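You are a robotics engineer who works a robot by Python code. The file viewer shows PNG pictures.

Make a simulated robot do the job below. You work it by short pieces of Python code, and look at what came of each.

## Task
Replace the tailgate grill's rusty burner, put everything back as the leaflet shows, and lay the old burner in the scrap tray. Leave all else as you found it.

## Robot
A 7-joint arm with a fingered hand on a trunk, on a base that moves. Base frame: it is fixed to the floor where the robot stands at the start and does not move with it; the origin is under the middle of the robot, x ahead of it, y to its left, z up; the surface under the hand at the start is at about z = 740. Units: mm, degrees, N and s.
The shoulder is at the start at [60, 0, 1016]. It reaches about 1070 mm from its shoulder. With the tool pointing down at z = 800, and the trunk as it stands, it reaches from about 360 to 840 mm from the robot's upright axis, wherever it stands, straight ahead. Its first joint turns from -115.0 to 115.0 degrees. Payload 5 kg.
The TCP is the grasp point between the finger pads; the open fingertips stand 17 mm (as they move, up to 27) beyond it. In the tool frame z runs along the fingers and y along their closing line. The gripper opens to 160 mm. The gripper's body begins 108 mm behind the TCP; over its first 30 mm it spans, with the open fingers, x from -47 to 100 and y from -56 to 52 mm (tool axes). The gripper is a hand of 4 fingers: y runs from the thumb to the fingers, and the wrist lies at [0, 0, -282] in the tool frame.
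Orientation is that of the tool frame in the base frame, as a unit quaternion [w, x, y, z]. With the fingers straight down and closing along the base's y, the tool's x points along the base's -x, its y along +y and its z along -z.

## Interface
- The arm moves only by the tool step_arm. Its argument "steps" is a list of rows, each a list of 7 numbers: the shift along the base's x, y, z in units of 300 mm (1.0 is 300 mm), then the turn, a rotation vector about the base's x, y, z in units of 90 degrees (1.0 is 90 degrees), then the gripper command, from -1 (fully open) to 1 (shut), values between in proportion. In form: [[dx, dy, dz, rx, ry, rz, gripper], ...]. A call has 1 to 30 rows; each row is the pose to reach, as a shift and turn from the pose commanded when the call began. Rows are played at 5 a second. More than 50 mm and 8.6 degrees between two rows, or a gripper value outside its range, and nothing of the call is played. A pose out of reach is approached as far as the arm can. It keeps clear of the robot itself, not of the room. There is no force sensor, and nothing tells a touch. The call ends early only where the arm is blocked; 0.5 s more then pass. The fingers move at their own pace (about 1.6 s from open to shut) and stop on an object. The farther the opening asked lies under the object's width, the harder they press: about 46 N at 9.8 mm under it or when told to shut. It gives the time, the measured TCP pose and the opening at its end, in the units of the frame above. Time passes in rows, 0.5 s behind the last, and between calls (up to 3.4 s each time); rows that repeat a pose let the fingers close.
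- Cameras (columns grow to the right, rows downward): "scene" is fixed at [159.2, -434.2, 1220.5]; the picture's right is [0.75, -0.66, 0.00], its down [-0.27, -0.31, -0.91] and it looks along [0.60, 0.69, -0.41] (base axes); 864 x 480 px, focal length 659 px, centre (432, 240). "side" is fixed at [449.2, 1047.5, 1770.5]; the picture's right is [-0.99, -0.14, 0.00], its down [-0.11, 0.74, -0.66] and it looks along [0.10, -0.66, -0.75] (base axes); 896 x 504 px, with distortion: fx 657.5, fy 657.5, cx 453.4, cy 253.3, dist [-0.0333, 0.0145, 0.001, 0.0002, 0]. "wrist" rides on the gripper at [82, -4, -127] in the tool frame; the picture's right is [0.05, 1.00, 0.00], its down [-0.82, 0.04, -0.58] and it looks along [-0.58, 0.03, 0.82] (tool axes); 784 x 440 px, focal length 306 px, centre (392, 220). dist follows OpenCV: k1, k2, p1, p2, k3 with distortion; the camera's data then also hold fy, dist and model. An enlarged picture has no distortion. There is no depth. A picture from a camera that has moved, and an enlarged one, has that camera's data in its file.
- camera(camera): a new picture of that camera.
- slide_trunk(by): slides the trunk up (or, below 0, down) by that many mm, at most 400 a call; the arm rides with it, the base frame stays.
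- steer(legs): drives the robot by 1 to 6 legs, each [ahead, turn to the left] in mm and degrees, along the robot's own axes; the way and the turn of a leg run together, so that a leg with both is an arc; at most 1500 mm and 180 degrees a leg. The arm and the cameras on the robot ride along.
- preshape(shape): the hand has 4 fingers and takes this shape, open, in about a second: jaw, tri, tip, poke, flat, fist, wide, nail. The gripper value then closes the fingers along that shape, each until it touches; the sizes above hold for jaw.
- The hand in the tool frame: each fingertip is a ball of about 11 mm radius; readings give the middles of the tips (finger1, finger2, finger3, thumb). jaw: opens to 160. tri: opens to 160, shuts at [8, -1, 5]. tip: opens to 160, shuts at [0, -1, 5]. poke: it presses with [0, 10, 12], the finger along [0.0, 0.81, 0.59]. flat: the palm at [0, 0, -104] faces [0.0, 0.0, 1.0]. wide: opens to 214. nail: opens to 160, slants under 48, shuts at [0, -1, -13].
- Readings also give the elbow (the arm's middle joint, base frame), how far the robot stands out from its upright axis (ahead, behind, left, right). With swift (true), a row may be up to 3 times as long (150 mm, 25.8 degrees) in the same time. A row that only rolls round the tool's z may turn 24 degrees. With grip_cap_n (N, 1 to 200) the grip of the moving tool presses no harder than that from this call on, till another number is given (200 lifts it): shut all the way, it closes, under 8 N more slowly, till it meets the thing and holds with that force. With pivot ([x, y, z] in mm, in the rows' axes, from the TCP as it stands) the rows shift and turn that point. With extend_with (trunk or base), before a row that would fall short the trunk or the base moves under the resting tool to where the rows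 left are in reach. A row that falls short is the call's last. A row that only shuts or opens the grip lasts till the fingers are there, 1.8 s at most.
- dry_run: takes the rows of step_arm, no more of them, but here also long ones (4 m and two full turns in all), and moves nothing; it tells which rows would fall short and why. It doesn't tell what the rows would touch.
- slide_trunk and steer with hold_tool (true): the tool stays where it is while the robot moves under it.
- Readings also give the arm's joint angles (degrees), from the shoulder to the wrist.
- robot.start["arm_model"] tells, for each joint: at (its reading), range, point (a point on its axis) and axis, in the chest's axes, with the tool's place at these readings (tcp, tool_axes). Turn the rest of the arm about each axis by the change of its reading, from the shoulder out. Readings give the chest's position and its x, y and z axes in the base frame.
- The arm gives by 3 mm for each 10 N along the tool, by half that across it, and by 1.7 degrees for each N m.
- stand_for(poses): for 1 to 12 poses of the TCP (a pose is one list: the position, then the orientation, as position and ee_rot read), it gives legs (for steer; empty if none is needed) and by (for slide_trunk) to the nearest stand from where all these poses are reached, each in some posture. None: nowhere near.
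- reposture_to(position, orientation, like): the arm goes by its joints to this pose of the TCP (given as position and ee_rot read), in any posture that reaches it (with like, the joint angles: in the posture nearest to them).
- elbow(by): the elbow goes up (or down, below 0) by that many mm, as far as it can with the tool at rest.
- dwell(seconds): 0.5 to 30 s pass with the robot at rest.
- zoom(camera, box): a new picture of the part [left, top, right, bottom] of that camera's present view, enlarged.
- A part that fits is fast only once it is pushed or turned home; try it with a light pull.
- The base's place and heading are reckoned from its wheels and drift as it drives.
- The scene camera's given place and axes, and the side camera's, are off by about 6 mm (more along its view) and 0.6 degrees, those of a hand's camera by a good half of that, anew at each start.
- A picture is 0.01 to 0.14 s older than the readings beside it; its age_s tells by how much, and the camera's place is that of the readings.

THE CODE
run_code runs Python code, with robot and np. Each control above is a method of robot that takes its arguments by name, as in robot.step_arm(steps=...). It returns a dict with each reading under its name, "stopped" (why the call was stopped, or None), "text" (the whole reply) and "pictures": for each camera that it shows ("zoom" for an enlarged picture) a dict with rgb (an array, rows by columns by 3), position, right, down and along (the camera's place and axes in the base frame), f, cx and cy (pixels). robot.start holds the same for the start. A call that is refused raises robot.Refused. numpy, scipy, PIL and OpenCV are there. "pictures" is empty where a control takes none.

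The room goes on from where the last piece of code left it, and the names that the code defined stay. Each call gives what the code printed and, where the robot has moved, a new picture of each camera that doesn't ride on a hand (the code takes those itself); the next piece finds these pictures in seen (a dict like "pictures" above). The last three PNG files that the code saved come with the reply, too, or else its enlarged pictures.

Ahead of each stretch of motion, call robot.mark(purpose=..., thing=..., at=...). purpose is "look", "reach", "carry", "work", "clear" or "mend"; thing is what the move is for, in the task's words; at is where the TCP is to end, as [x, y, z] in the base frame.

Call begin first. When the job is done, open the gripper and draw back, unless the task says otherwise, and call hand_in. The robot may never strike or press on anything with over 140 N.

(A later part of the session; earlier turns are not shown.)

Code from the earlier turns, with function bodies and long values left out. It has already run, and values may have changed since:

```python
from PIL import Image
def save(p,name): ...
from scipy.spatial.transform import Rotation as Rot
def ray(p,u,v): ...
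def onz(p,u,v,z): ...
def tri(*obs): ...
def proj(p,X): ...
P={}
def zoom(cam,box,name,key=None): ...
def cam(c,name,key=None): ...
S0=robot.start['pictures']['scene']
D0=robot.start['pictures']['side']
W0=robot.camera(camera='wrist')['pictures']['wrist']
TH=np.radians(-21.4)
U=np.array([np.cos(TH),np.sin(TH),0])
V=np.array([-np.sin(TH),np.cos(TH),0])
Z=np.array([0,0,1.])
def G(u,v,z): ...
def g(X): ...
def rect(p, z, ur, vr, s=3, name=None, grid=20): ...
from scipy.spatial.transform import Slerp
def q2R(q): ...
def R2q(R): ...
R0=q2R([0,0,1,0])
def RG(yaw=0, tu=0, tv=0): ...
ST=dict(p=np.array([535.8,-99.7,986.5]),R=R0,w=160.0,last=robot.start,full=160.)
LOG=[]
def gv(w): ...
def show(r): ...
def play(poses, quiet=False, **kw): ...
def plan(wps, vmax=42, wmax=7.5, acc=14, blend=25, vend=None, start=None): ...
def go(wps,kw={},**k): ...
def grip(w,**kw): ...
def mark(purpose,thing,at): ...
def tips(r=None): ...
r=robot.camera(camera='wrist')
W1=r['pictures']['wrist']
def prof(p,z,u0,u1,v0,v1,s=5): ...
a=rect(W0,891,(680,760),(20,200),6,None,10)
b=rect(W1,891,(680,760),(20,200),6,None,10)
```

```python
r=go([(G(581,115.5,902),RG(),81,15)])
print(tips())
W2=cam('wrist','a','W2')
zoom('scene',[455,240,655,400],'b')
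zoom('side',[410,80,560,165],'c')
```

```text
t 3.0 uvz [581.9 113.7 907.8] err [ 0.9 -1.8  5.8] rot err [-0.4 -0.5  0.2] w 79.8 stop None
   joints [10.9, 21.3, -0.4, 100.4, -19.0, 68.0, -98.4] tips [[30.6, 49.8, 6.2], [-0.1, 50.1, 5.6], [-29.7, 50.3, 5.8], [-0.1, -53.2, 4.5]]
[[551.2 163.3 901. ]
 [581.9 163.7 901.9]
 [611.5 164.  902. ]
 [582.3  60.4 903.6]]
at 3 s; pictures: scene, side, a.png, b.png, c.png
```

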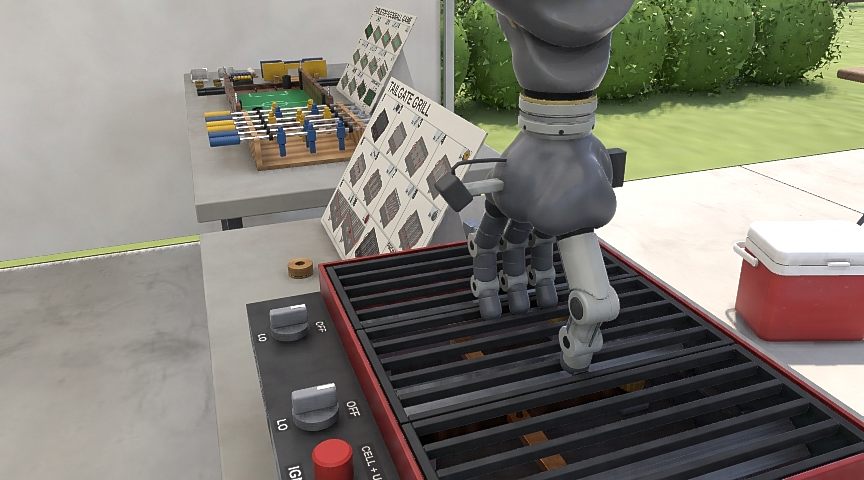

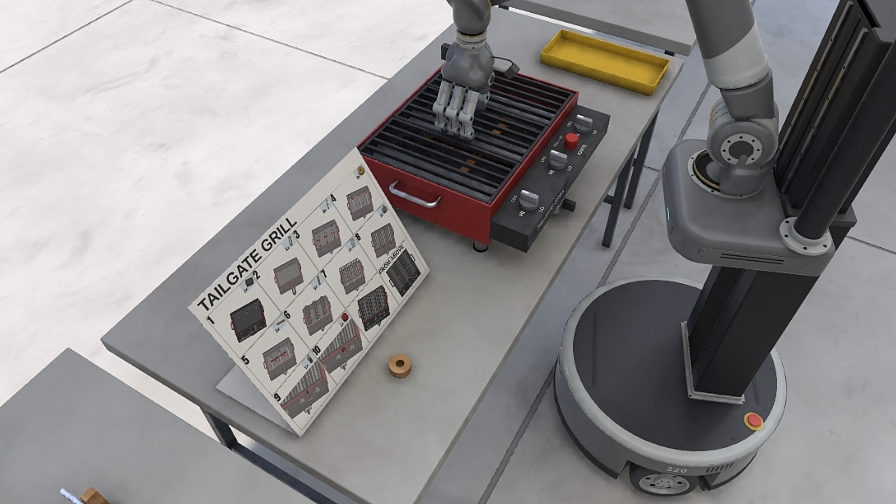

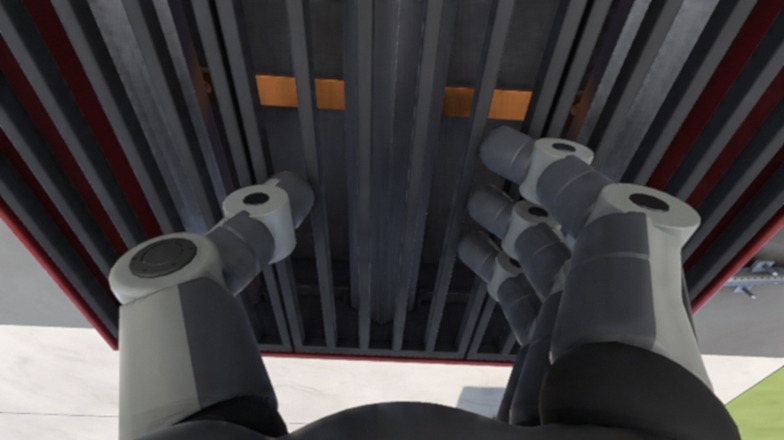

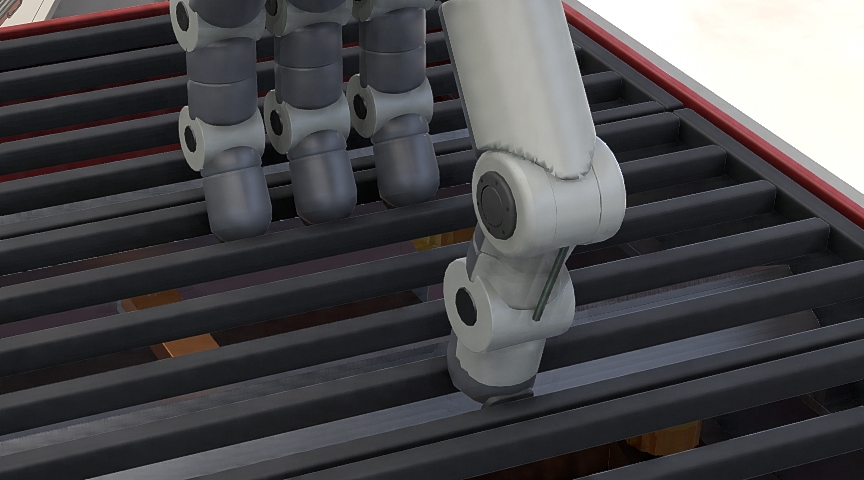

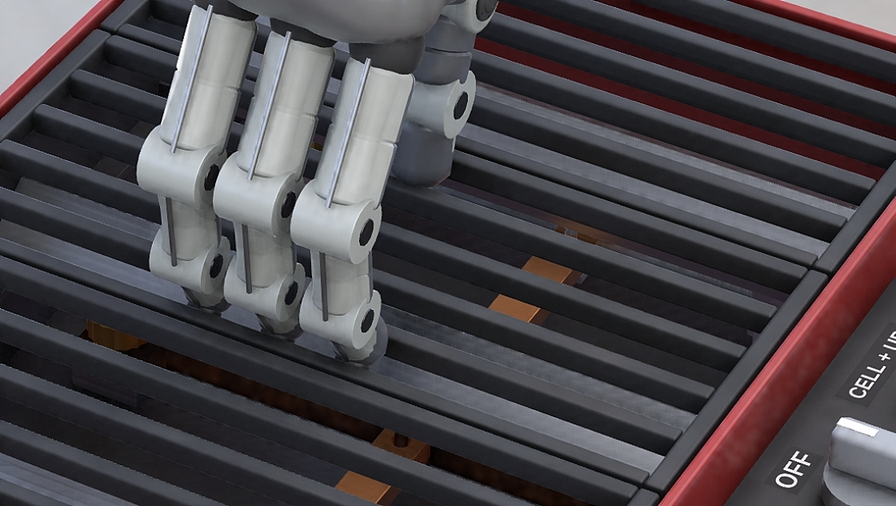

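```python
r=play([(ST['p'],ST['R'],68)]*2)
print(tips())
mark('carry','middle grate',G(581,114,925))
r=go([(G(581,114.5,925),None,None,8)])
print(tips())
W3=cam('wrist','a','W3')
zoom('scene',[340,240,740,460],'b')
```

```text
t 3.6 uvz [581.9 113.8 907.5] err [ 0.9 -1.7  5.5] rot err [-0.4 -0.3  0.2] w 78.9 stop None
   joints [10.9, 21.3, -0.3, 100.4, -19.0, 68.1, -98.4] tips [[30.8, 49.5, 5.3], [-0.2, 49.3, 6.0], [-29.4, 49.1, 6.3], [-0.1, -53.2, 4.5]]
[[551.  163.1 901.7]
 [582.  163.  901.1]
 [611.2 162.9 901. ]
 [582.2  60.5 903.4]]
t 4.9 uvz [581.4 114.8 923.6] err [ 0.4  0.3 -1.4] rot err [-0.2 -0.2  0.3] w 66.6 stop None
   joints [11.1, 20.3, -0.3, 99.2, -19.7, 70.9, -99.7] tips [[29.9, 43.5, 6.3], [-0.8, 44.4, 6.5], [-29.7, 43.3, 5.7], [-0.2, -45.5, 3.9]]
[[551.3 158.2 917.1]
 [582.  159.2 916.9]
 [610.9 158.3 917.8]
 [581.8  69.3 919.9]]
at 5 s; pictures: scene, side, a.png, b.png
```

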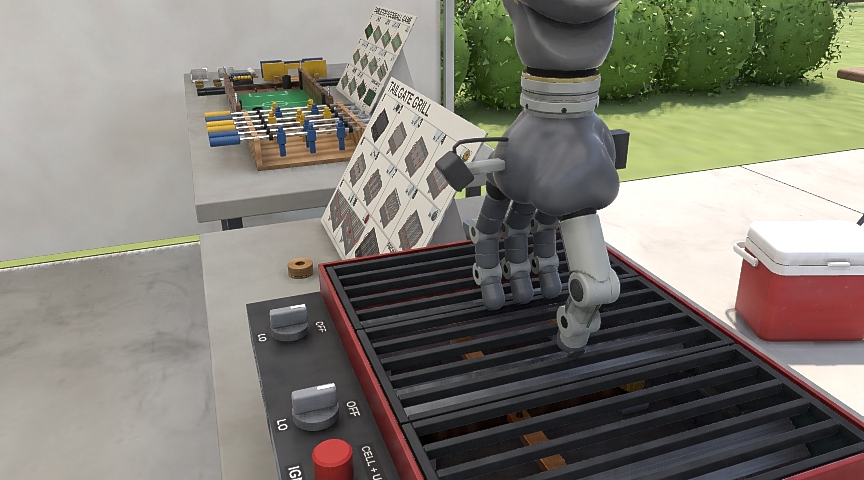

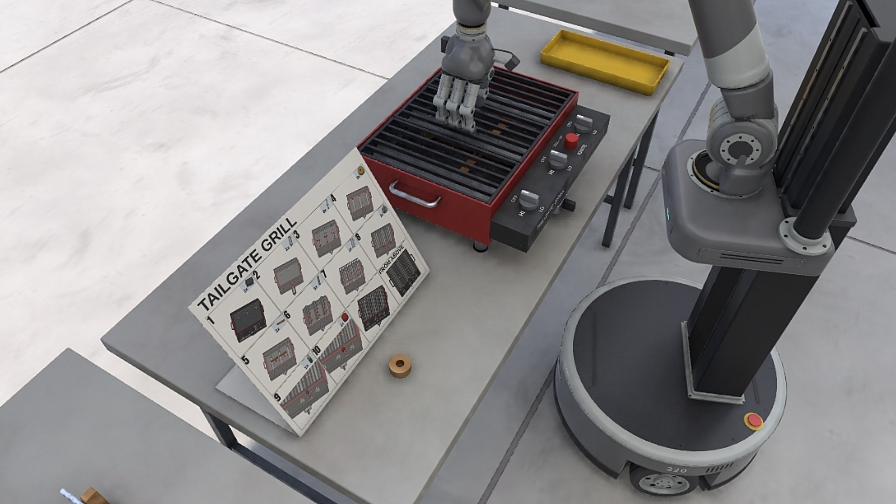

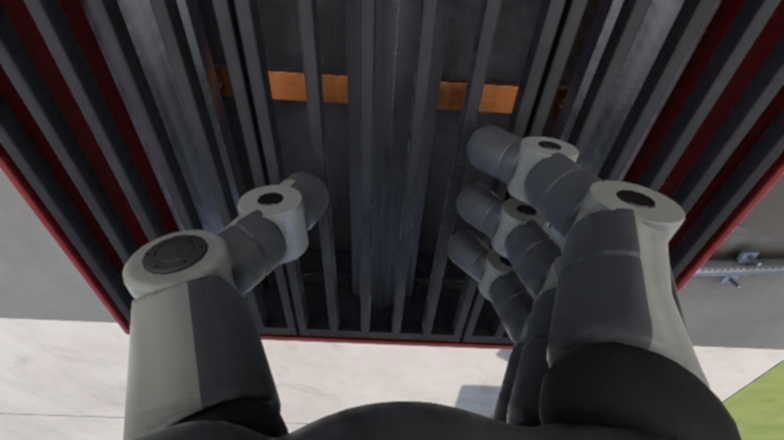

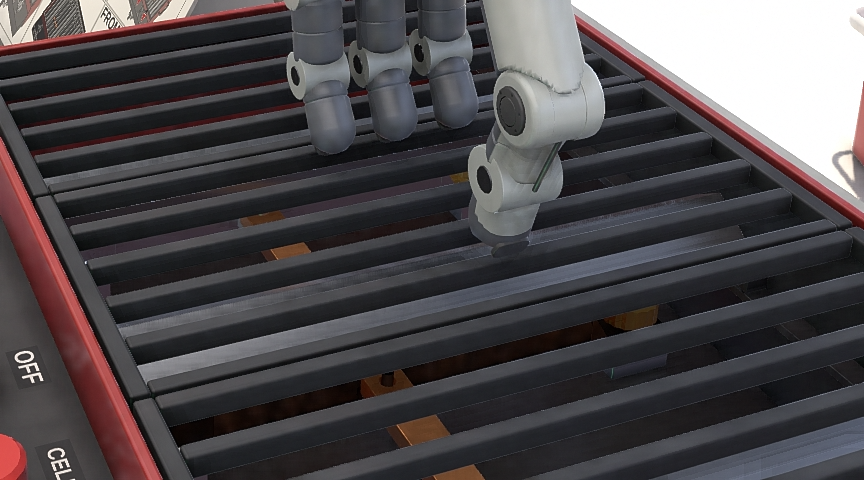

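```python
def tool_cam(p,r):
    R=q2R(r['ee_rot']).inv();q=dict(p)
    q['position']=R.apply(np.array(p['position'])-np.array(r['position']))
    for k in('right','down','along'): q[k]=R.apply(p[k])
    return q
T0=tool_cam(W0,robot.start);T3=tool_cam(W3,ST['last'])
print(T0['position'],T3['position'])
def onx(p,u,v,x):
    o,d=ray(p,u,v);return o+d*(x-o[0])/d[0]
for n,pts in [('160',[(189,194,14),(177,254,17),(623,153,44),(657,205,44)]),('80',[(255,199,14),(159,258,17),(564,147,44),(649,201,44)]),('66',[(270,198,14),(175,256,17),(549,145,44),(637,197,44)])]:
    print(n,[onx(T0,*a) for a in pts])
a=zoom('wrist',[215,150,355,290],'a');b=zoom('wrist',[440,105,600,225],'b')
zoom('scene',[520,290,630,370],'c')
print(proj(T0,ST['last']['fingertips']))
```

```text
[  80.8   -4.6 -125.7] [  81.7   -2.8 -125.4]
160 [array([ 14. , -83.2, -18.9]), array([ 17. , -65.2, -57.4]), array([ 44. ,  74.1, -29.5]), array([ 44. ,  61.7, -62.7])]
80 [array([ 14. , -56.3, -20.5]), array([ 17. , -69.3, -59.4]), array([ 44. ,  55.5, -26.7]), array([ 44. ,  61. , -60.9])]
66 [array([ 14. , -50.8, -19.3]), array([ 17. , -65.3, -58.3]), array([ 44. ,  50.8, -25.5]), array([ 44. ,  59.1, -59.2])]
[[492.9 147.5]
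 [480.1 204.7]
 [467.4 248.8]
 [301.2 198.7]]
at 5 s; pictures: a.png, b.png, c.png
```

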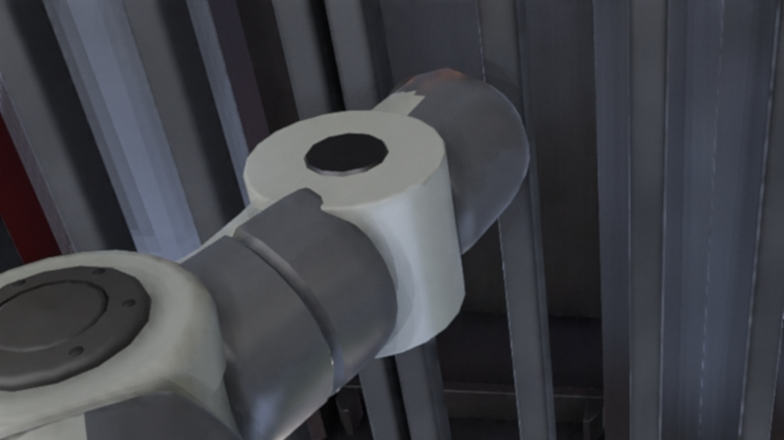

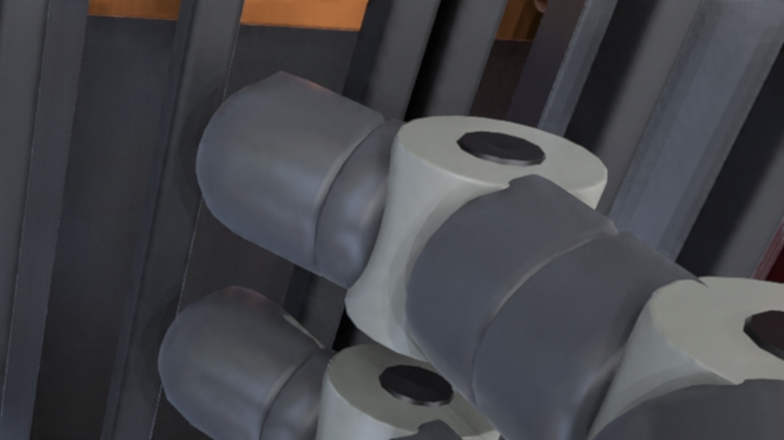

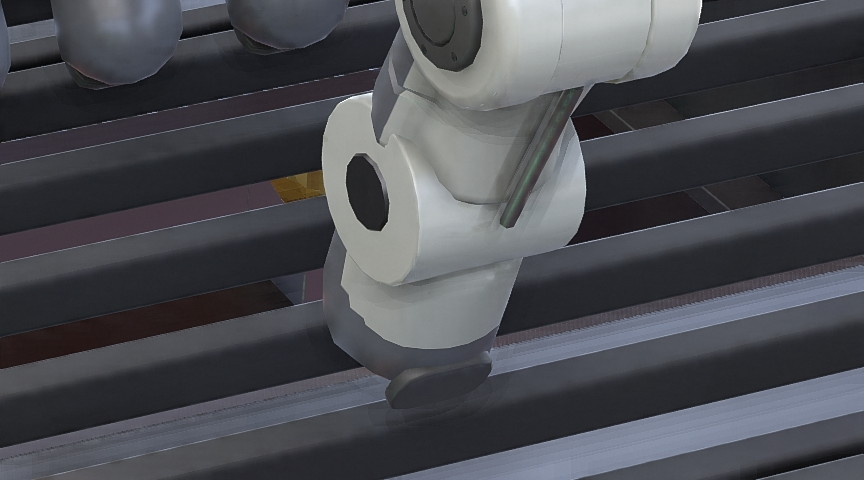

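```python
mark('mend','middle grate',G(581,115,915))
r=robot.preshape(shape='nail'); ST['last']=r; ST['w']=160; show(r)
r=play([(ST['p'],ST['R'],30)])
print(tips())
W4=cam('wrist','a','W4')
zoom('scene',[470,270,614,350],'b')
zoom('wrist',[290,130,490,250],'c')
```

```text
t 5.8 uvz [581.3 114.8 923.5] err [ 0.3  0.3 -1.5] rot err [-0.1 -0.1  0.3] w 159.7 stop None
   joints [11.1, 20.3, -0.3, 99.2, -19.7, 70.9, -99.7] tips [[29.6, 120.6, -10.9], [0.4, 89.6, 7.1], [-30.3, 120.9, -11.8], [-0.5, -89.9, 5.0]]
t 8.7 uvz [581.3 114.8 923.4] err [ 0.3  0.3 -1.6] rot err [-0.2 -0.2  0.3] w 29.3 stop None
   joints [11.1, 20.3, -0.3, 99.3, -19.7, 70.9, -99.7] tips [[30.6, 122.7, -13.2], [-0.3, 24.3, -12.0], [-30.1, 125.7, -14.8], [0.5, -27.9, -14.4]]
[[550.  237.4 936.1]
 [581.4 139.2 935.3]
 [610.7 240.7 937.8]
 [580.9  87.  937.9]]
at 9 s; pictures: scene, side, a.png, b.png, c.png
```

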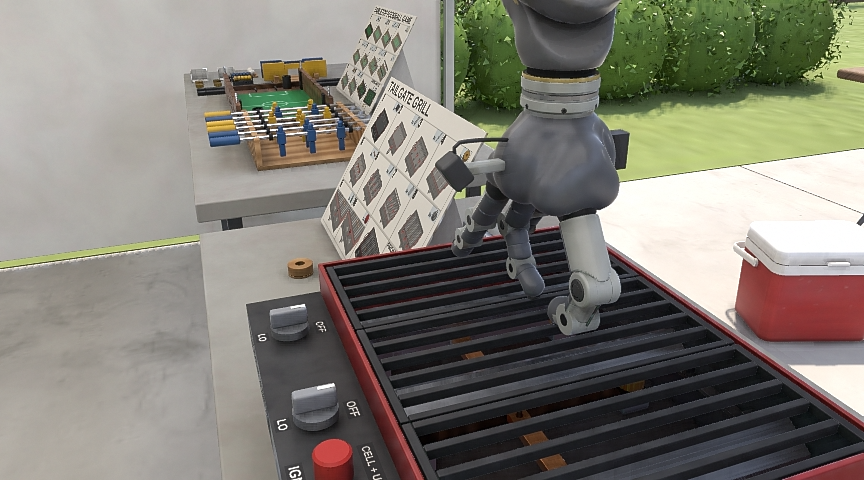

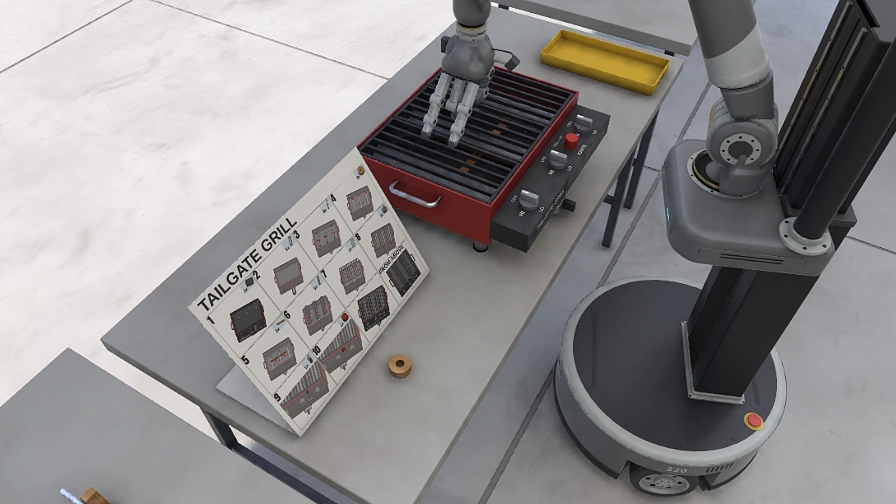

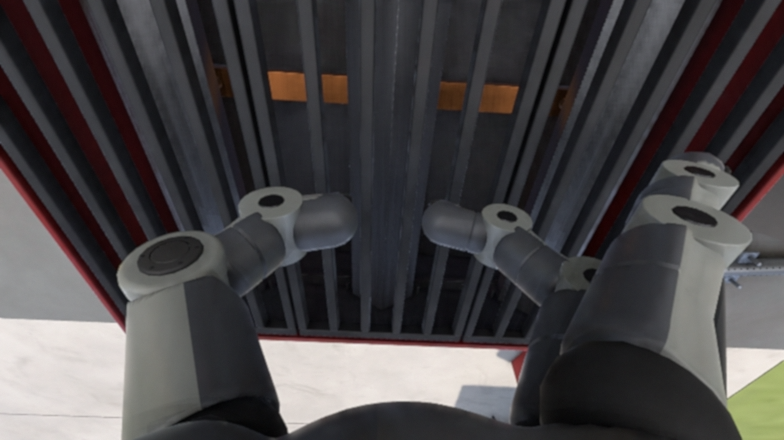

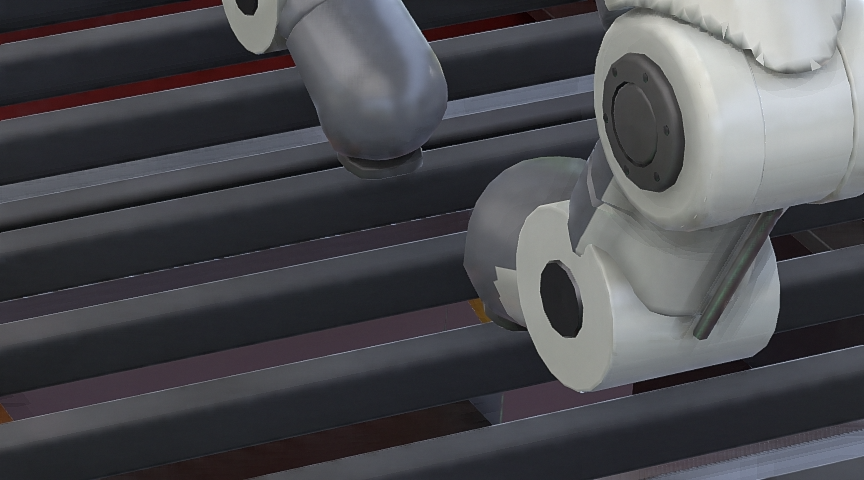

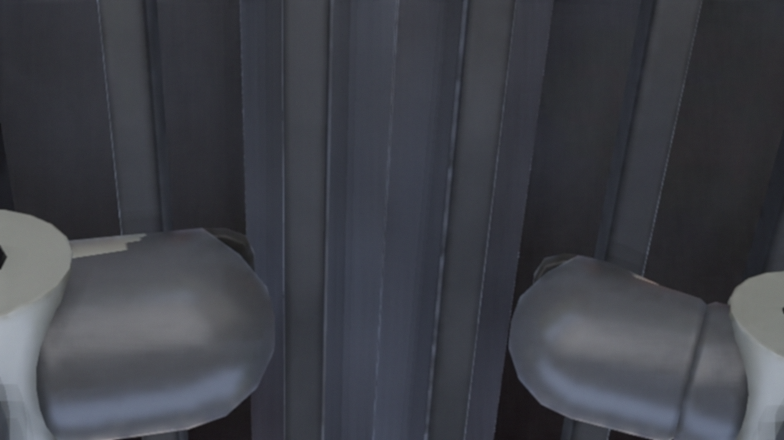

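```python
r4=ST['last'];T4=tool_cam(W4,r4);Tc=tool_cam(P['c'],r4);Tb=tool_cam(P['b'],r4)
print('DIP',onx(T4,272,201,14),onx(T4,506,216,14))
print('tips in scene',proj(Tb,r4['fingertips']),'in wrist',proj(Tc,r4['fingertips']))
for x in (4,6,8):
    print(x,'thumb nail',onx(Tc,250,243,x),'finger nail',onx(Tc,535,272,x))
off=proj(Tb,r4['fingertips'])[1]-np.array([382,95]);print(off)
for x,u,v in [(5,358,177),(-5,415,172),(0,386,177)]:
    print(onx(Tb,u+off[0],v+off[1],x))
a=rect(W2,895,(500,760),(20,210),3,None,10);b=rect(W4,895,(500,760),(20,210),3,None,10);c=rect(W0,895,(500,760),(20,210),3,None,10)
Image.fromarray(np.hstack([a,b,c])).save('a.png')
```

```text
DIP [ 14.  -47.6 -19.9] [ 14.   46.9 -23.9]
tips in scene [[ -59.4 -169.5]
 [ 364.3   49.4]
 [ 245.5 -232.6]
 [ 531.7  190.4]] in wrist [[1501.2  165.3]
 [ 580.1  348.1]
 [1266.   558. ]
 [ 157.   337.6]]
4 thumb nail [  4.  -18.4   2.9] finger nail [ 4.  19.2 -1.4]
6 thumb nail [  6.  -17.9  -0.4] finger nail [ 6.  18.6 -4.6]
8 thumb nail [  8.  -17.5  -3.7] finger nail [ 8.  18.1 -7.8]
[-17.7 -45.6]
[ 5.  20.8 -0.2]
[-5.  20.7  0.7]
[ 0.  20.9  0.8]
at 9 s; pictures: a.png
```

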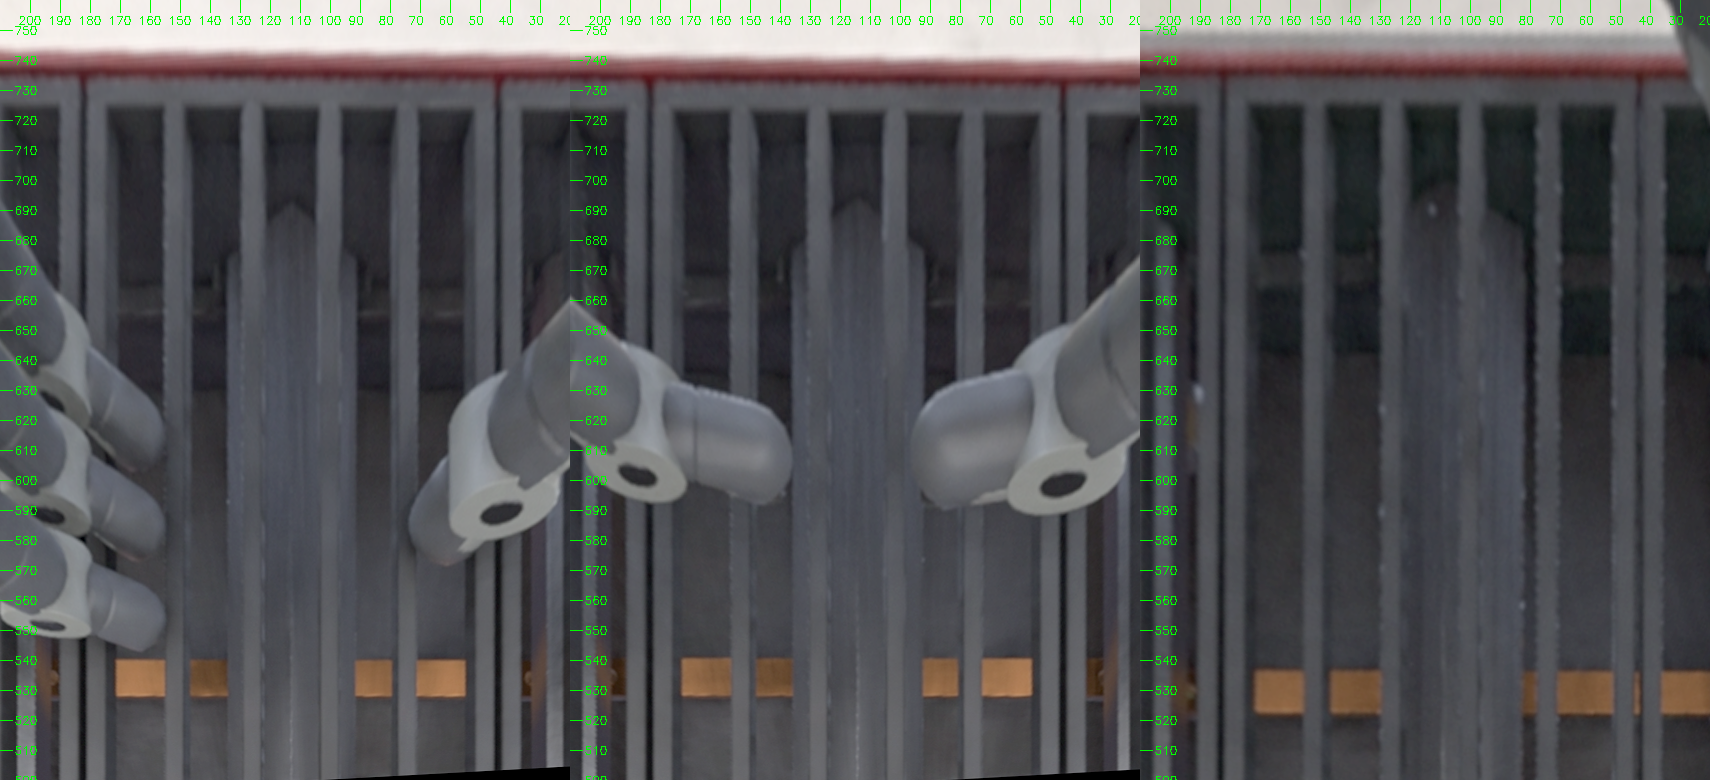

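```python
mark('reach','middle grate',G(579,114.5,892))
r=go([(G(579,114.7,892),RG(0,2),None,12)])
print(tips())
zoom('wrist',[290,130,490,250],'a')
r=play([(ST['p'],ST['R'],12)])
print(tips())
zoom('wrist',[290,130,490,250],'b')
zoom('scene',[470,295,614,375],'c')
```

```text
t 9.8 uvz [578.9 112.3 892.7] err [-0.1 -2.4  0.7] rot err [-0.3  0.1  0.1] w 30.0 stop None
   joints [12.7, 21.8, 0.3, 101.7, -16.0, 66.0, -100.2] tips [[30.6, 122.7, -13.2], [-0.3, 24.3, -12.0], [-30.1, 125.7, -14.8], [0.4, -28.2, -15.5]]
[[548.2 234.5 909.6]
 [579.2 136.2 905.4]
 [608.9 237.5 911.2]
 [578.6  83.6 907.3]]
t 10.9 uvz [579.  111.9 892.8] err [-0.  -2.8  0.8] rot err [-0.3  0.1  0.1] w 22.4 stop None
   joints [12.7, 21.8, 0.3, 101.8, -16.0, 65.9, -100.2] tips [[29.9, 112.6, -5.1], [0.5, 23.1, -11.0], [-29.7, 111.8, -4.7], [0.4, -24.4, -14.3]]
[[548.9 224.2 901.3]
 [578.5 134.6 904.5]
 [608.5 223.5 900.8]
 [578.7  87.1 906.4]]
at 11 s; pictures: scene, side, a.png, b.png, c.png
```

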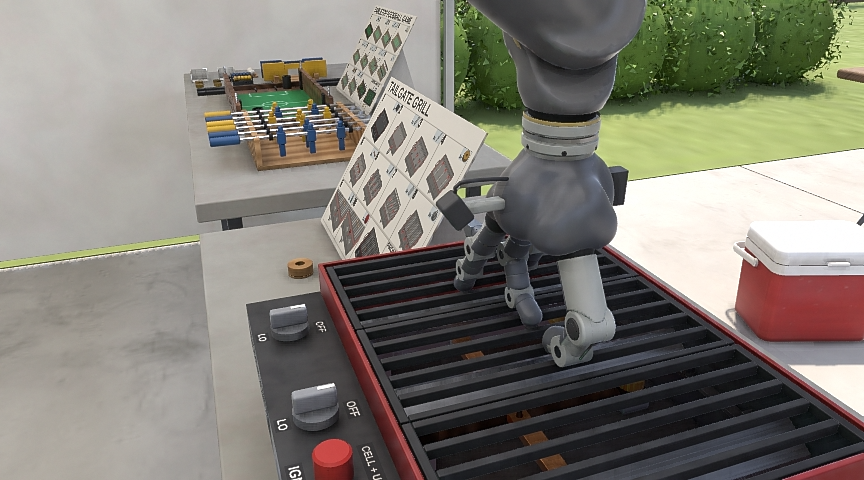

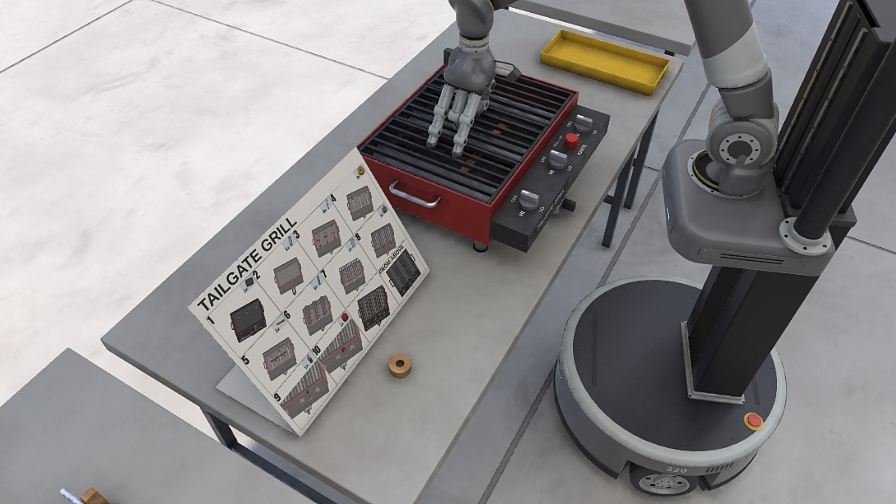

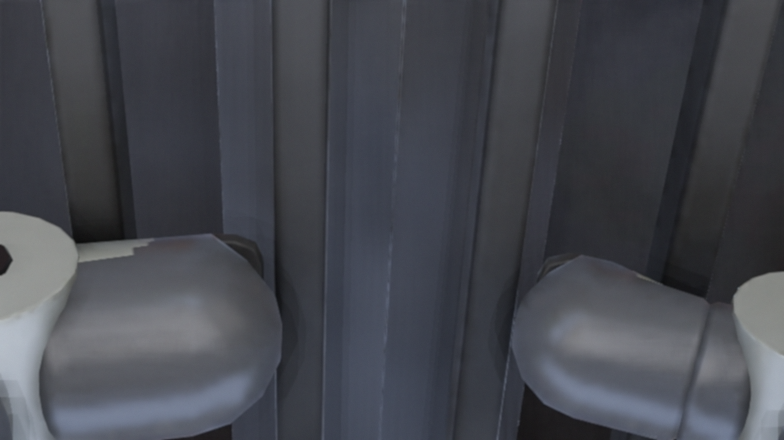

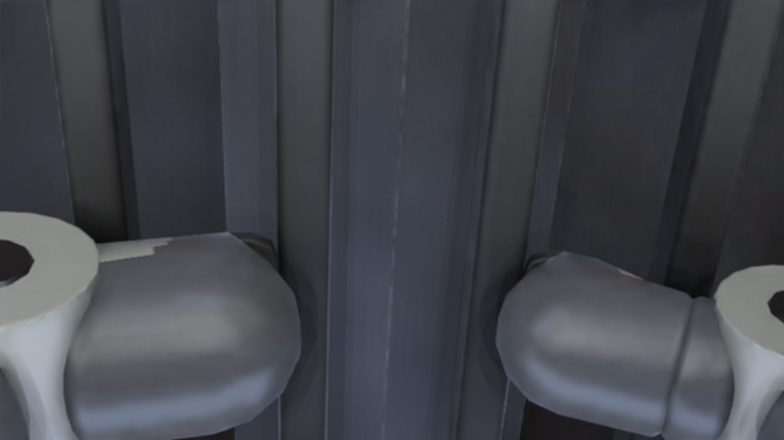

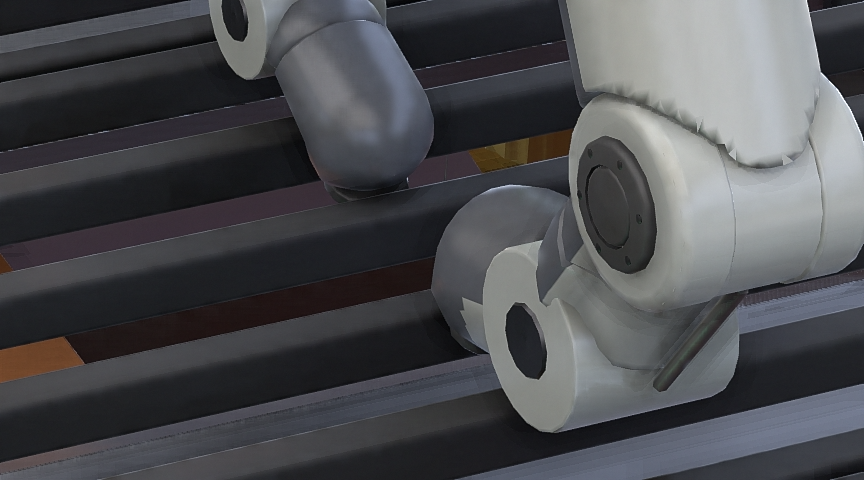

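```python
mark('carry','middle grate',G(579,114,915))
r=go([(G(579,114,915),None,None,6)])
print(tips())
cam('wrist','a')
zoom('scene',[340,240,740,460],'b')
```

```text
t 12.2 uvz [579.3 113.4 912.1] err [ 0.3 -0.6 -2.9] rot err [-0.2  0.1  0.1] w 17.1 stop None
   joints [12.8, 20.5, 0.3, 100.6, -16.8, 69.0, -101.2] tips [[30.6, 99.4, 3.7], [-0.5, 20.9, -10.5], [-29.1, 100.5, 1.8], [-0.4, -25.2, -11.6]]
[[548.5 212.8 911.7]
 [579.8 133.9 923.3]
 [608.2 213.9 913.5]
 [579.7  87.8 922.9]]
at 12 s; pictures: scene, side, a.png, b.png
```

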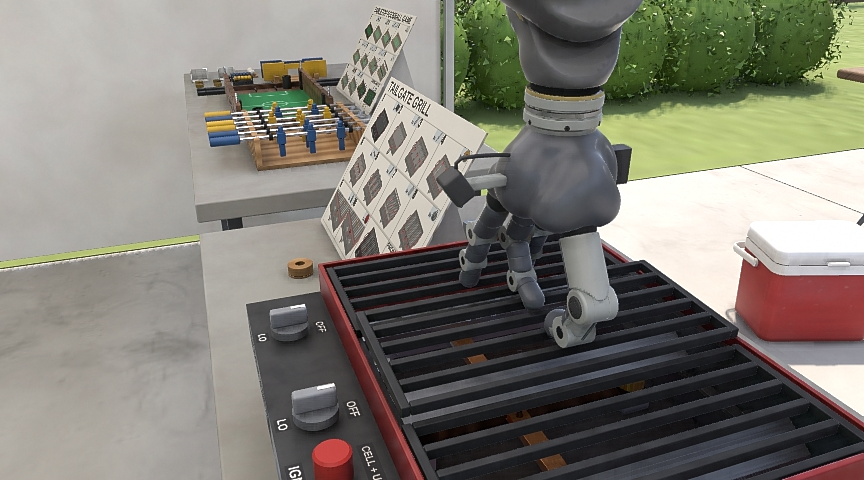

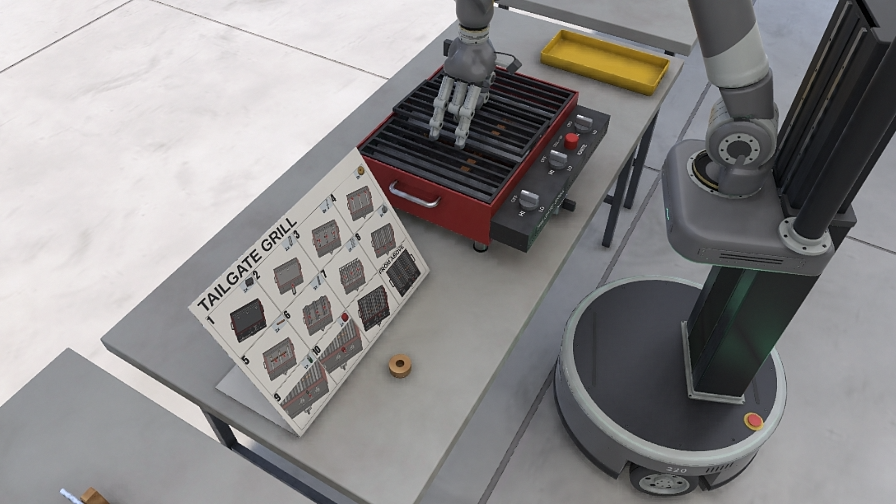

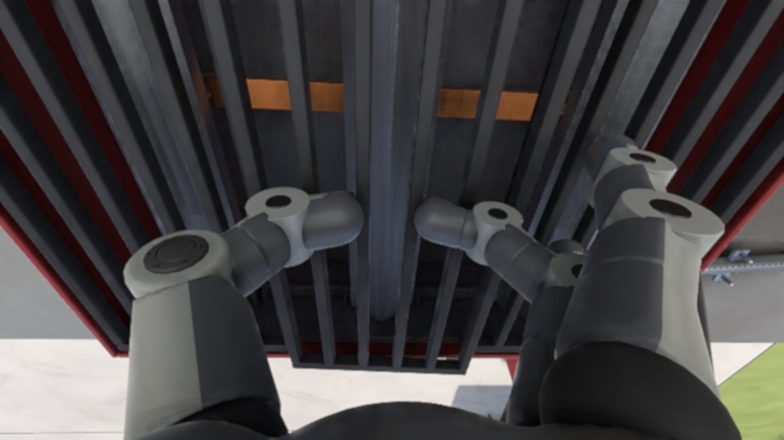

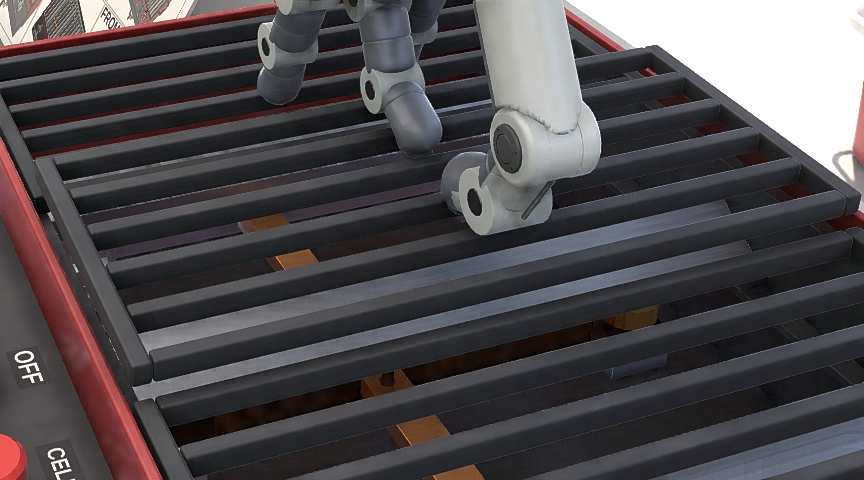

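```python
zoom('scene',[470,275,614,355],'a')
zoom('wrist',[290,130,490,250],'b')
zoom('side',[440,0,700,146],'c')
print('leaflet foot',tri((S0,321.5,220),(D0,301,437)))
print(robot.dry_run(steps=[[*((G(579,-260,915)-ST['p'])/300),0,0,0,0.8],[*((G(579,-260,750)-ST['p'])/300),0,0,0,0.8]])['text'])
```

```text
leaflet foot (array([776.2, 589.5, 736.7]), [0.3, 0.3])
every row is in reach
fingertips at the last pose, as now bent (base frame): [[452.0, -351.0, 750.0], [451.0, -435.0, 761.0], [508.0, -372.0, 751.0], [434.0, -478.0, 761.0]]
at 12 s; pictures: scene, side, a.png, b.png, c.png
```

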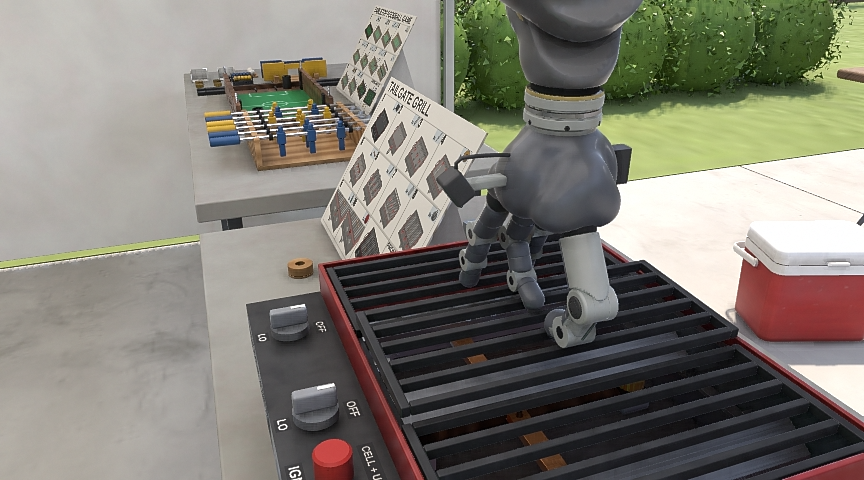

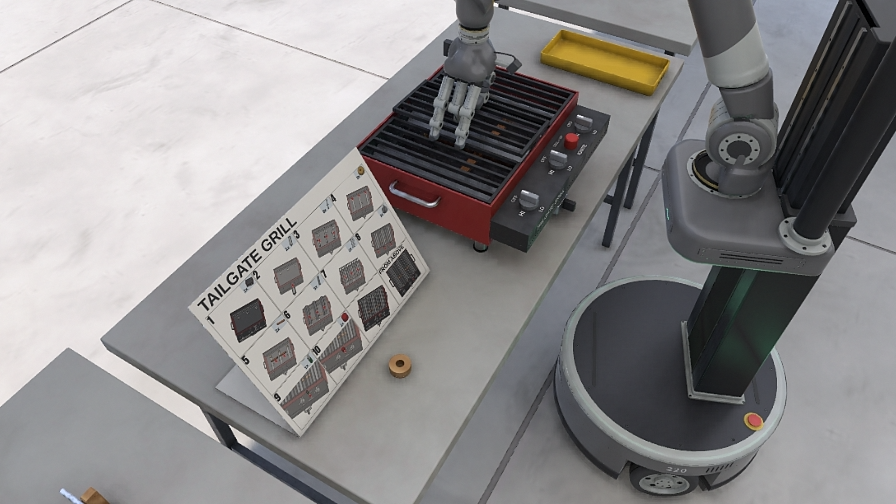

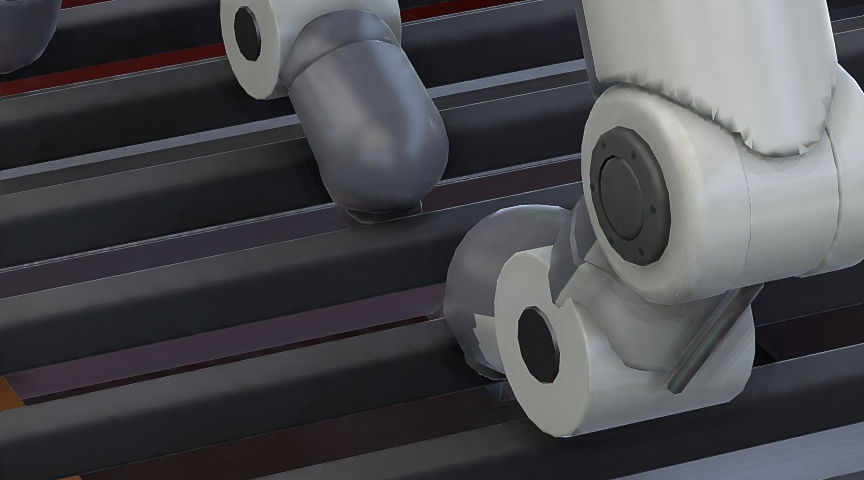

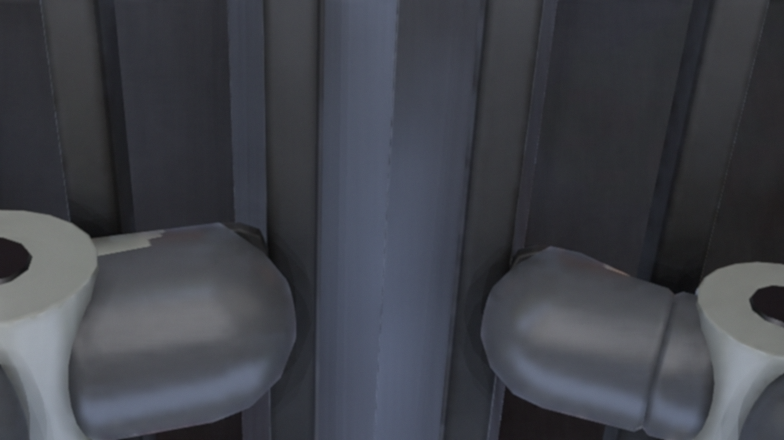

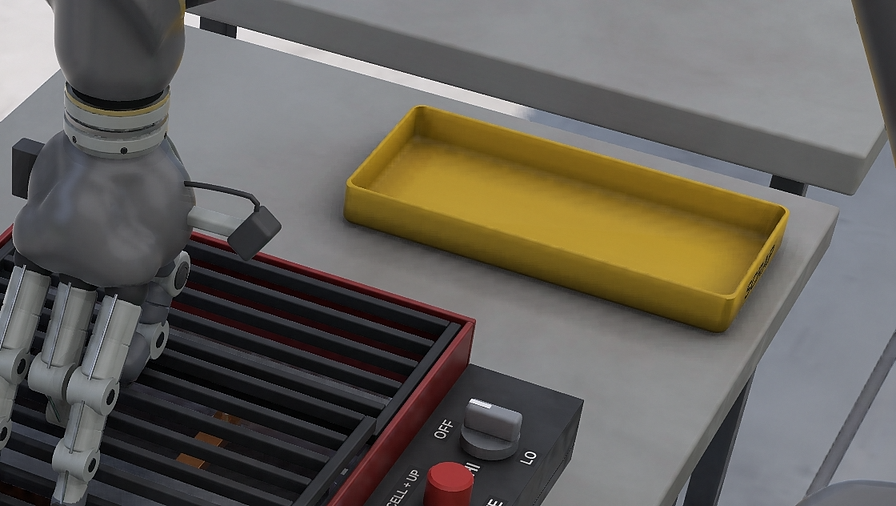

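```python
print('tray foot',g(onz(P['c'],345,220,740)),g(onz(P['c'],725,332,740)))
print('tray rim',[g(onz(P['c'],u,v,775)) for u,v in [(346,183),(418,105),(790,207),(730,302)]])
mark('carry','middle grate',G(579,-292,755))
r=go([(G(579,100,928),None,None,10),(G(579,-280,928),None,None,28),(G(579,-292,880),None,None,20)],acc=6)
print(tips())
W5=cam('wrist','a','W5')
rect(W5,740,(400,900),(-560,-60),1.6,'b',40)
```

```text
tray foot [ 629.1 -398.4  740. ] [ 306.1 -402.1  740. ]
tray rim [array([ 630.9, -396. ,  775. ]), array([ 628.6, -537.1,  775. ]), array([ 306.2, -540.5,  775. ]), array([ 306.1, -389.3,  775. ])]
t 17.4 uvz [ 578.9 -294.   880.3] err [-0.1 -2.   0.3] rot err [-0.1  0.   0.1] w 17.2 stop None
   joints [47.8, 34.3, -7.9, 84.1, -14.0, 74.3, -146.9] tips [[29.6, 94.2, 5.2], [-0.5, 20.9, -10.5], [-30.4, 94.0, 4.2], [-0.4, -25.2, -11.6]]
[[ 549.1 -199.7  878.2]
 [ 579.3 -273.4  891.5]
 [ 609.1 -199.8  879.2]
 [ 579.3 -319.5  891.1]]
at 17 s; pictures: scene, side, a.png, b.png
```

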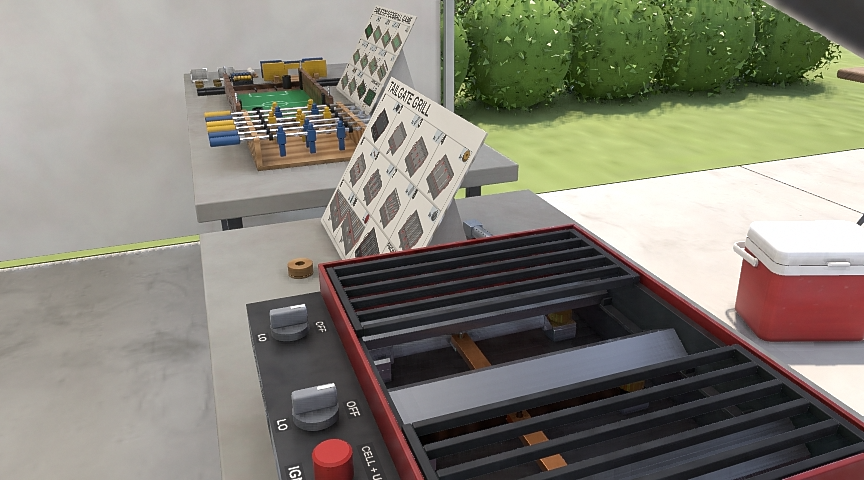

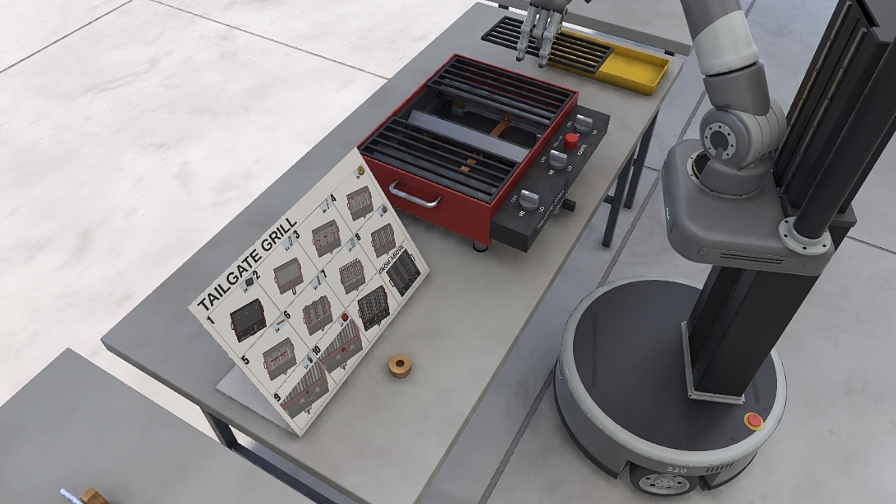

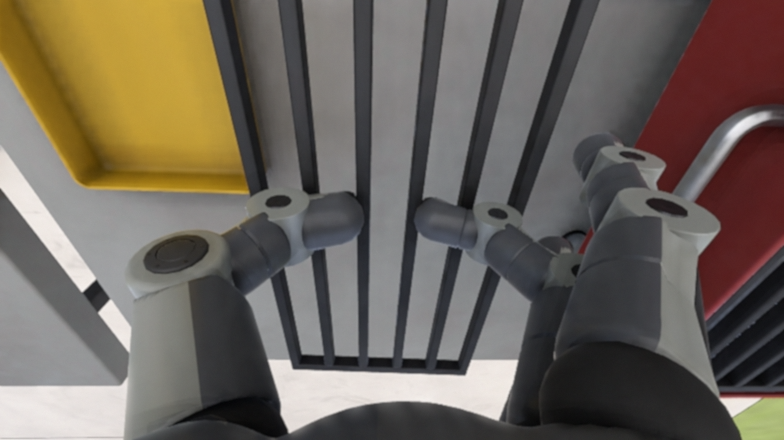

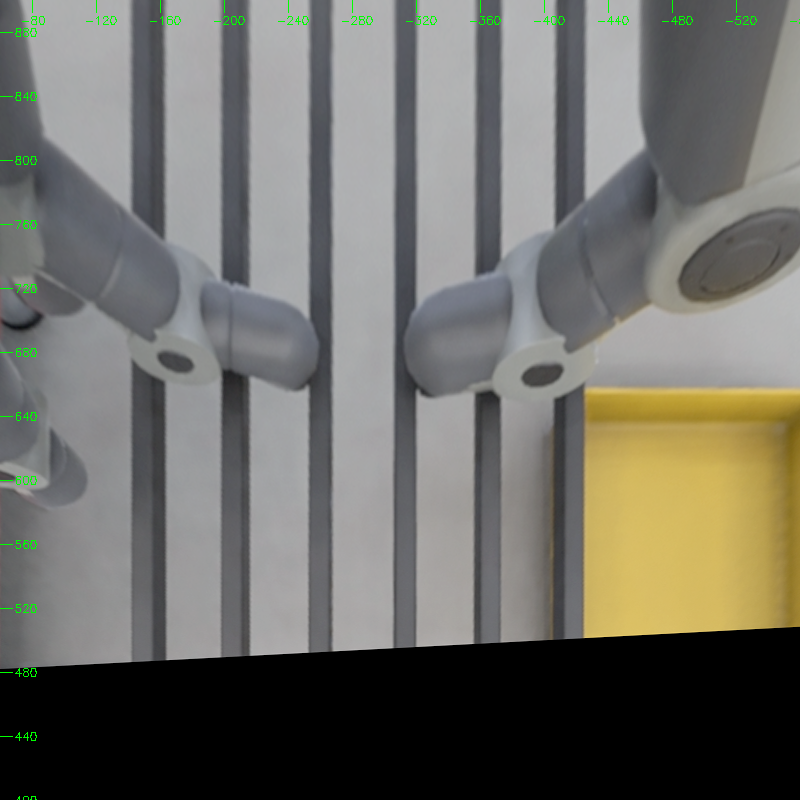

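```python
r=go([(G(579,-291,765),None,None,25),(G(579,-291,749),None,None,6)],acc=8)
print(tips())
cam('wrist','a')
zoom('scene',[350,300,566,420],'b','s3')
zoom('scene',[530,280,746,400],'c','s4')
```

```text
t 19.8 uvz [ 579.1 -291.2  750.2] err [ 0.1 -0.2  1.2] rot err [0.2 0.1 0.1] w 17.2 stop None
   joints [48.5, 44.3, -6.8, 88.0, -6.6, 57.8, -143.3] tips [[30.6, 94.9, 4.1], [0.4, 21.5, -9.0], [-30.2, 95.3, 5.1], [-0.4, -24.9, -13.1]]
[[ 548.4 -196.2  749.8]
 [ 578.7 -270.   760. ]
 [ 609.2 -195.7  748.7]
 [ 579.5 -316.6  762.3]]
at 20 s; pictures: scene, side, a.png, b.png, c.png
```

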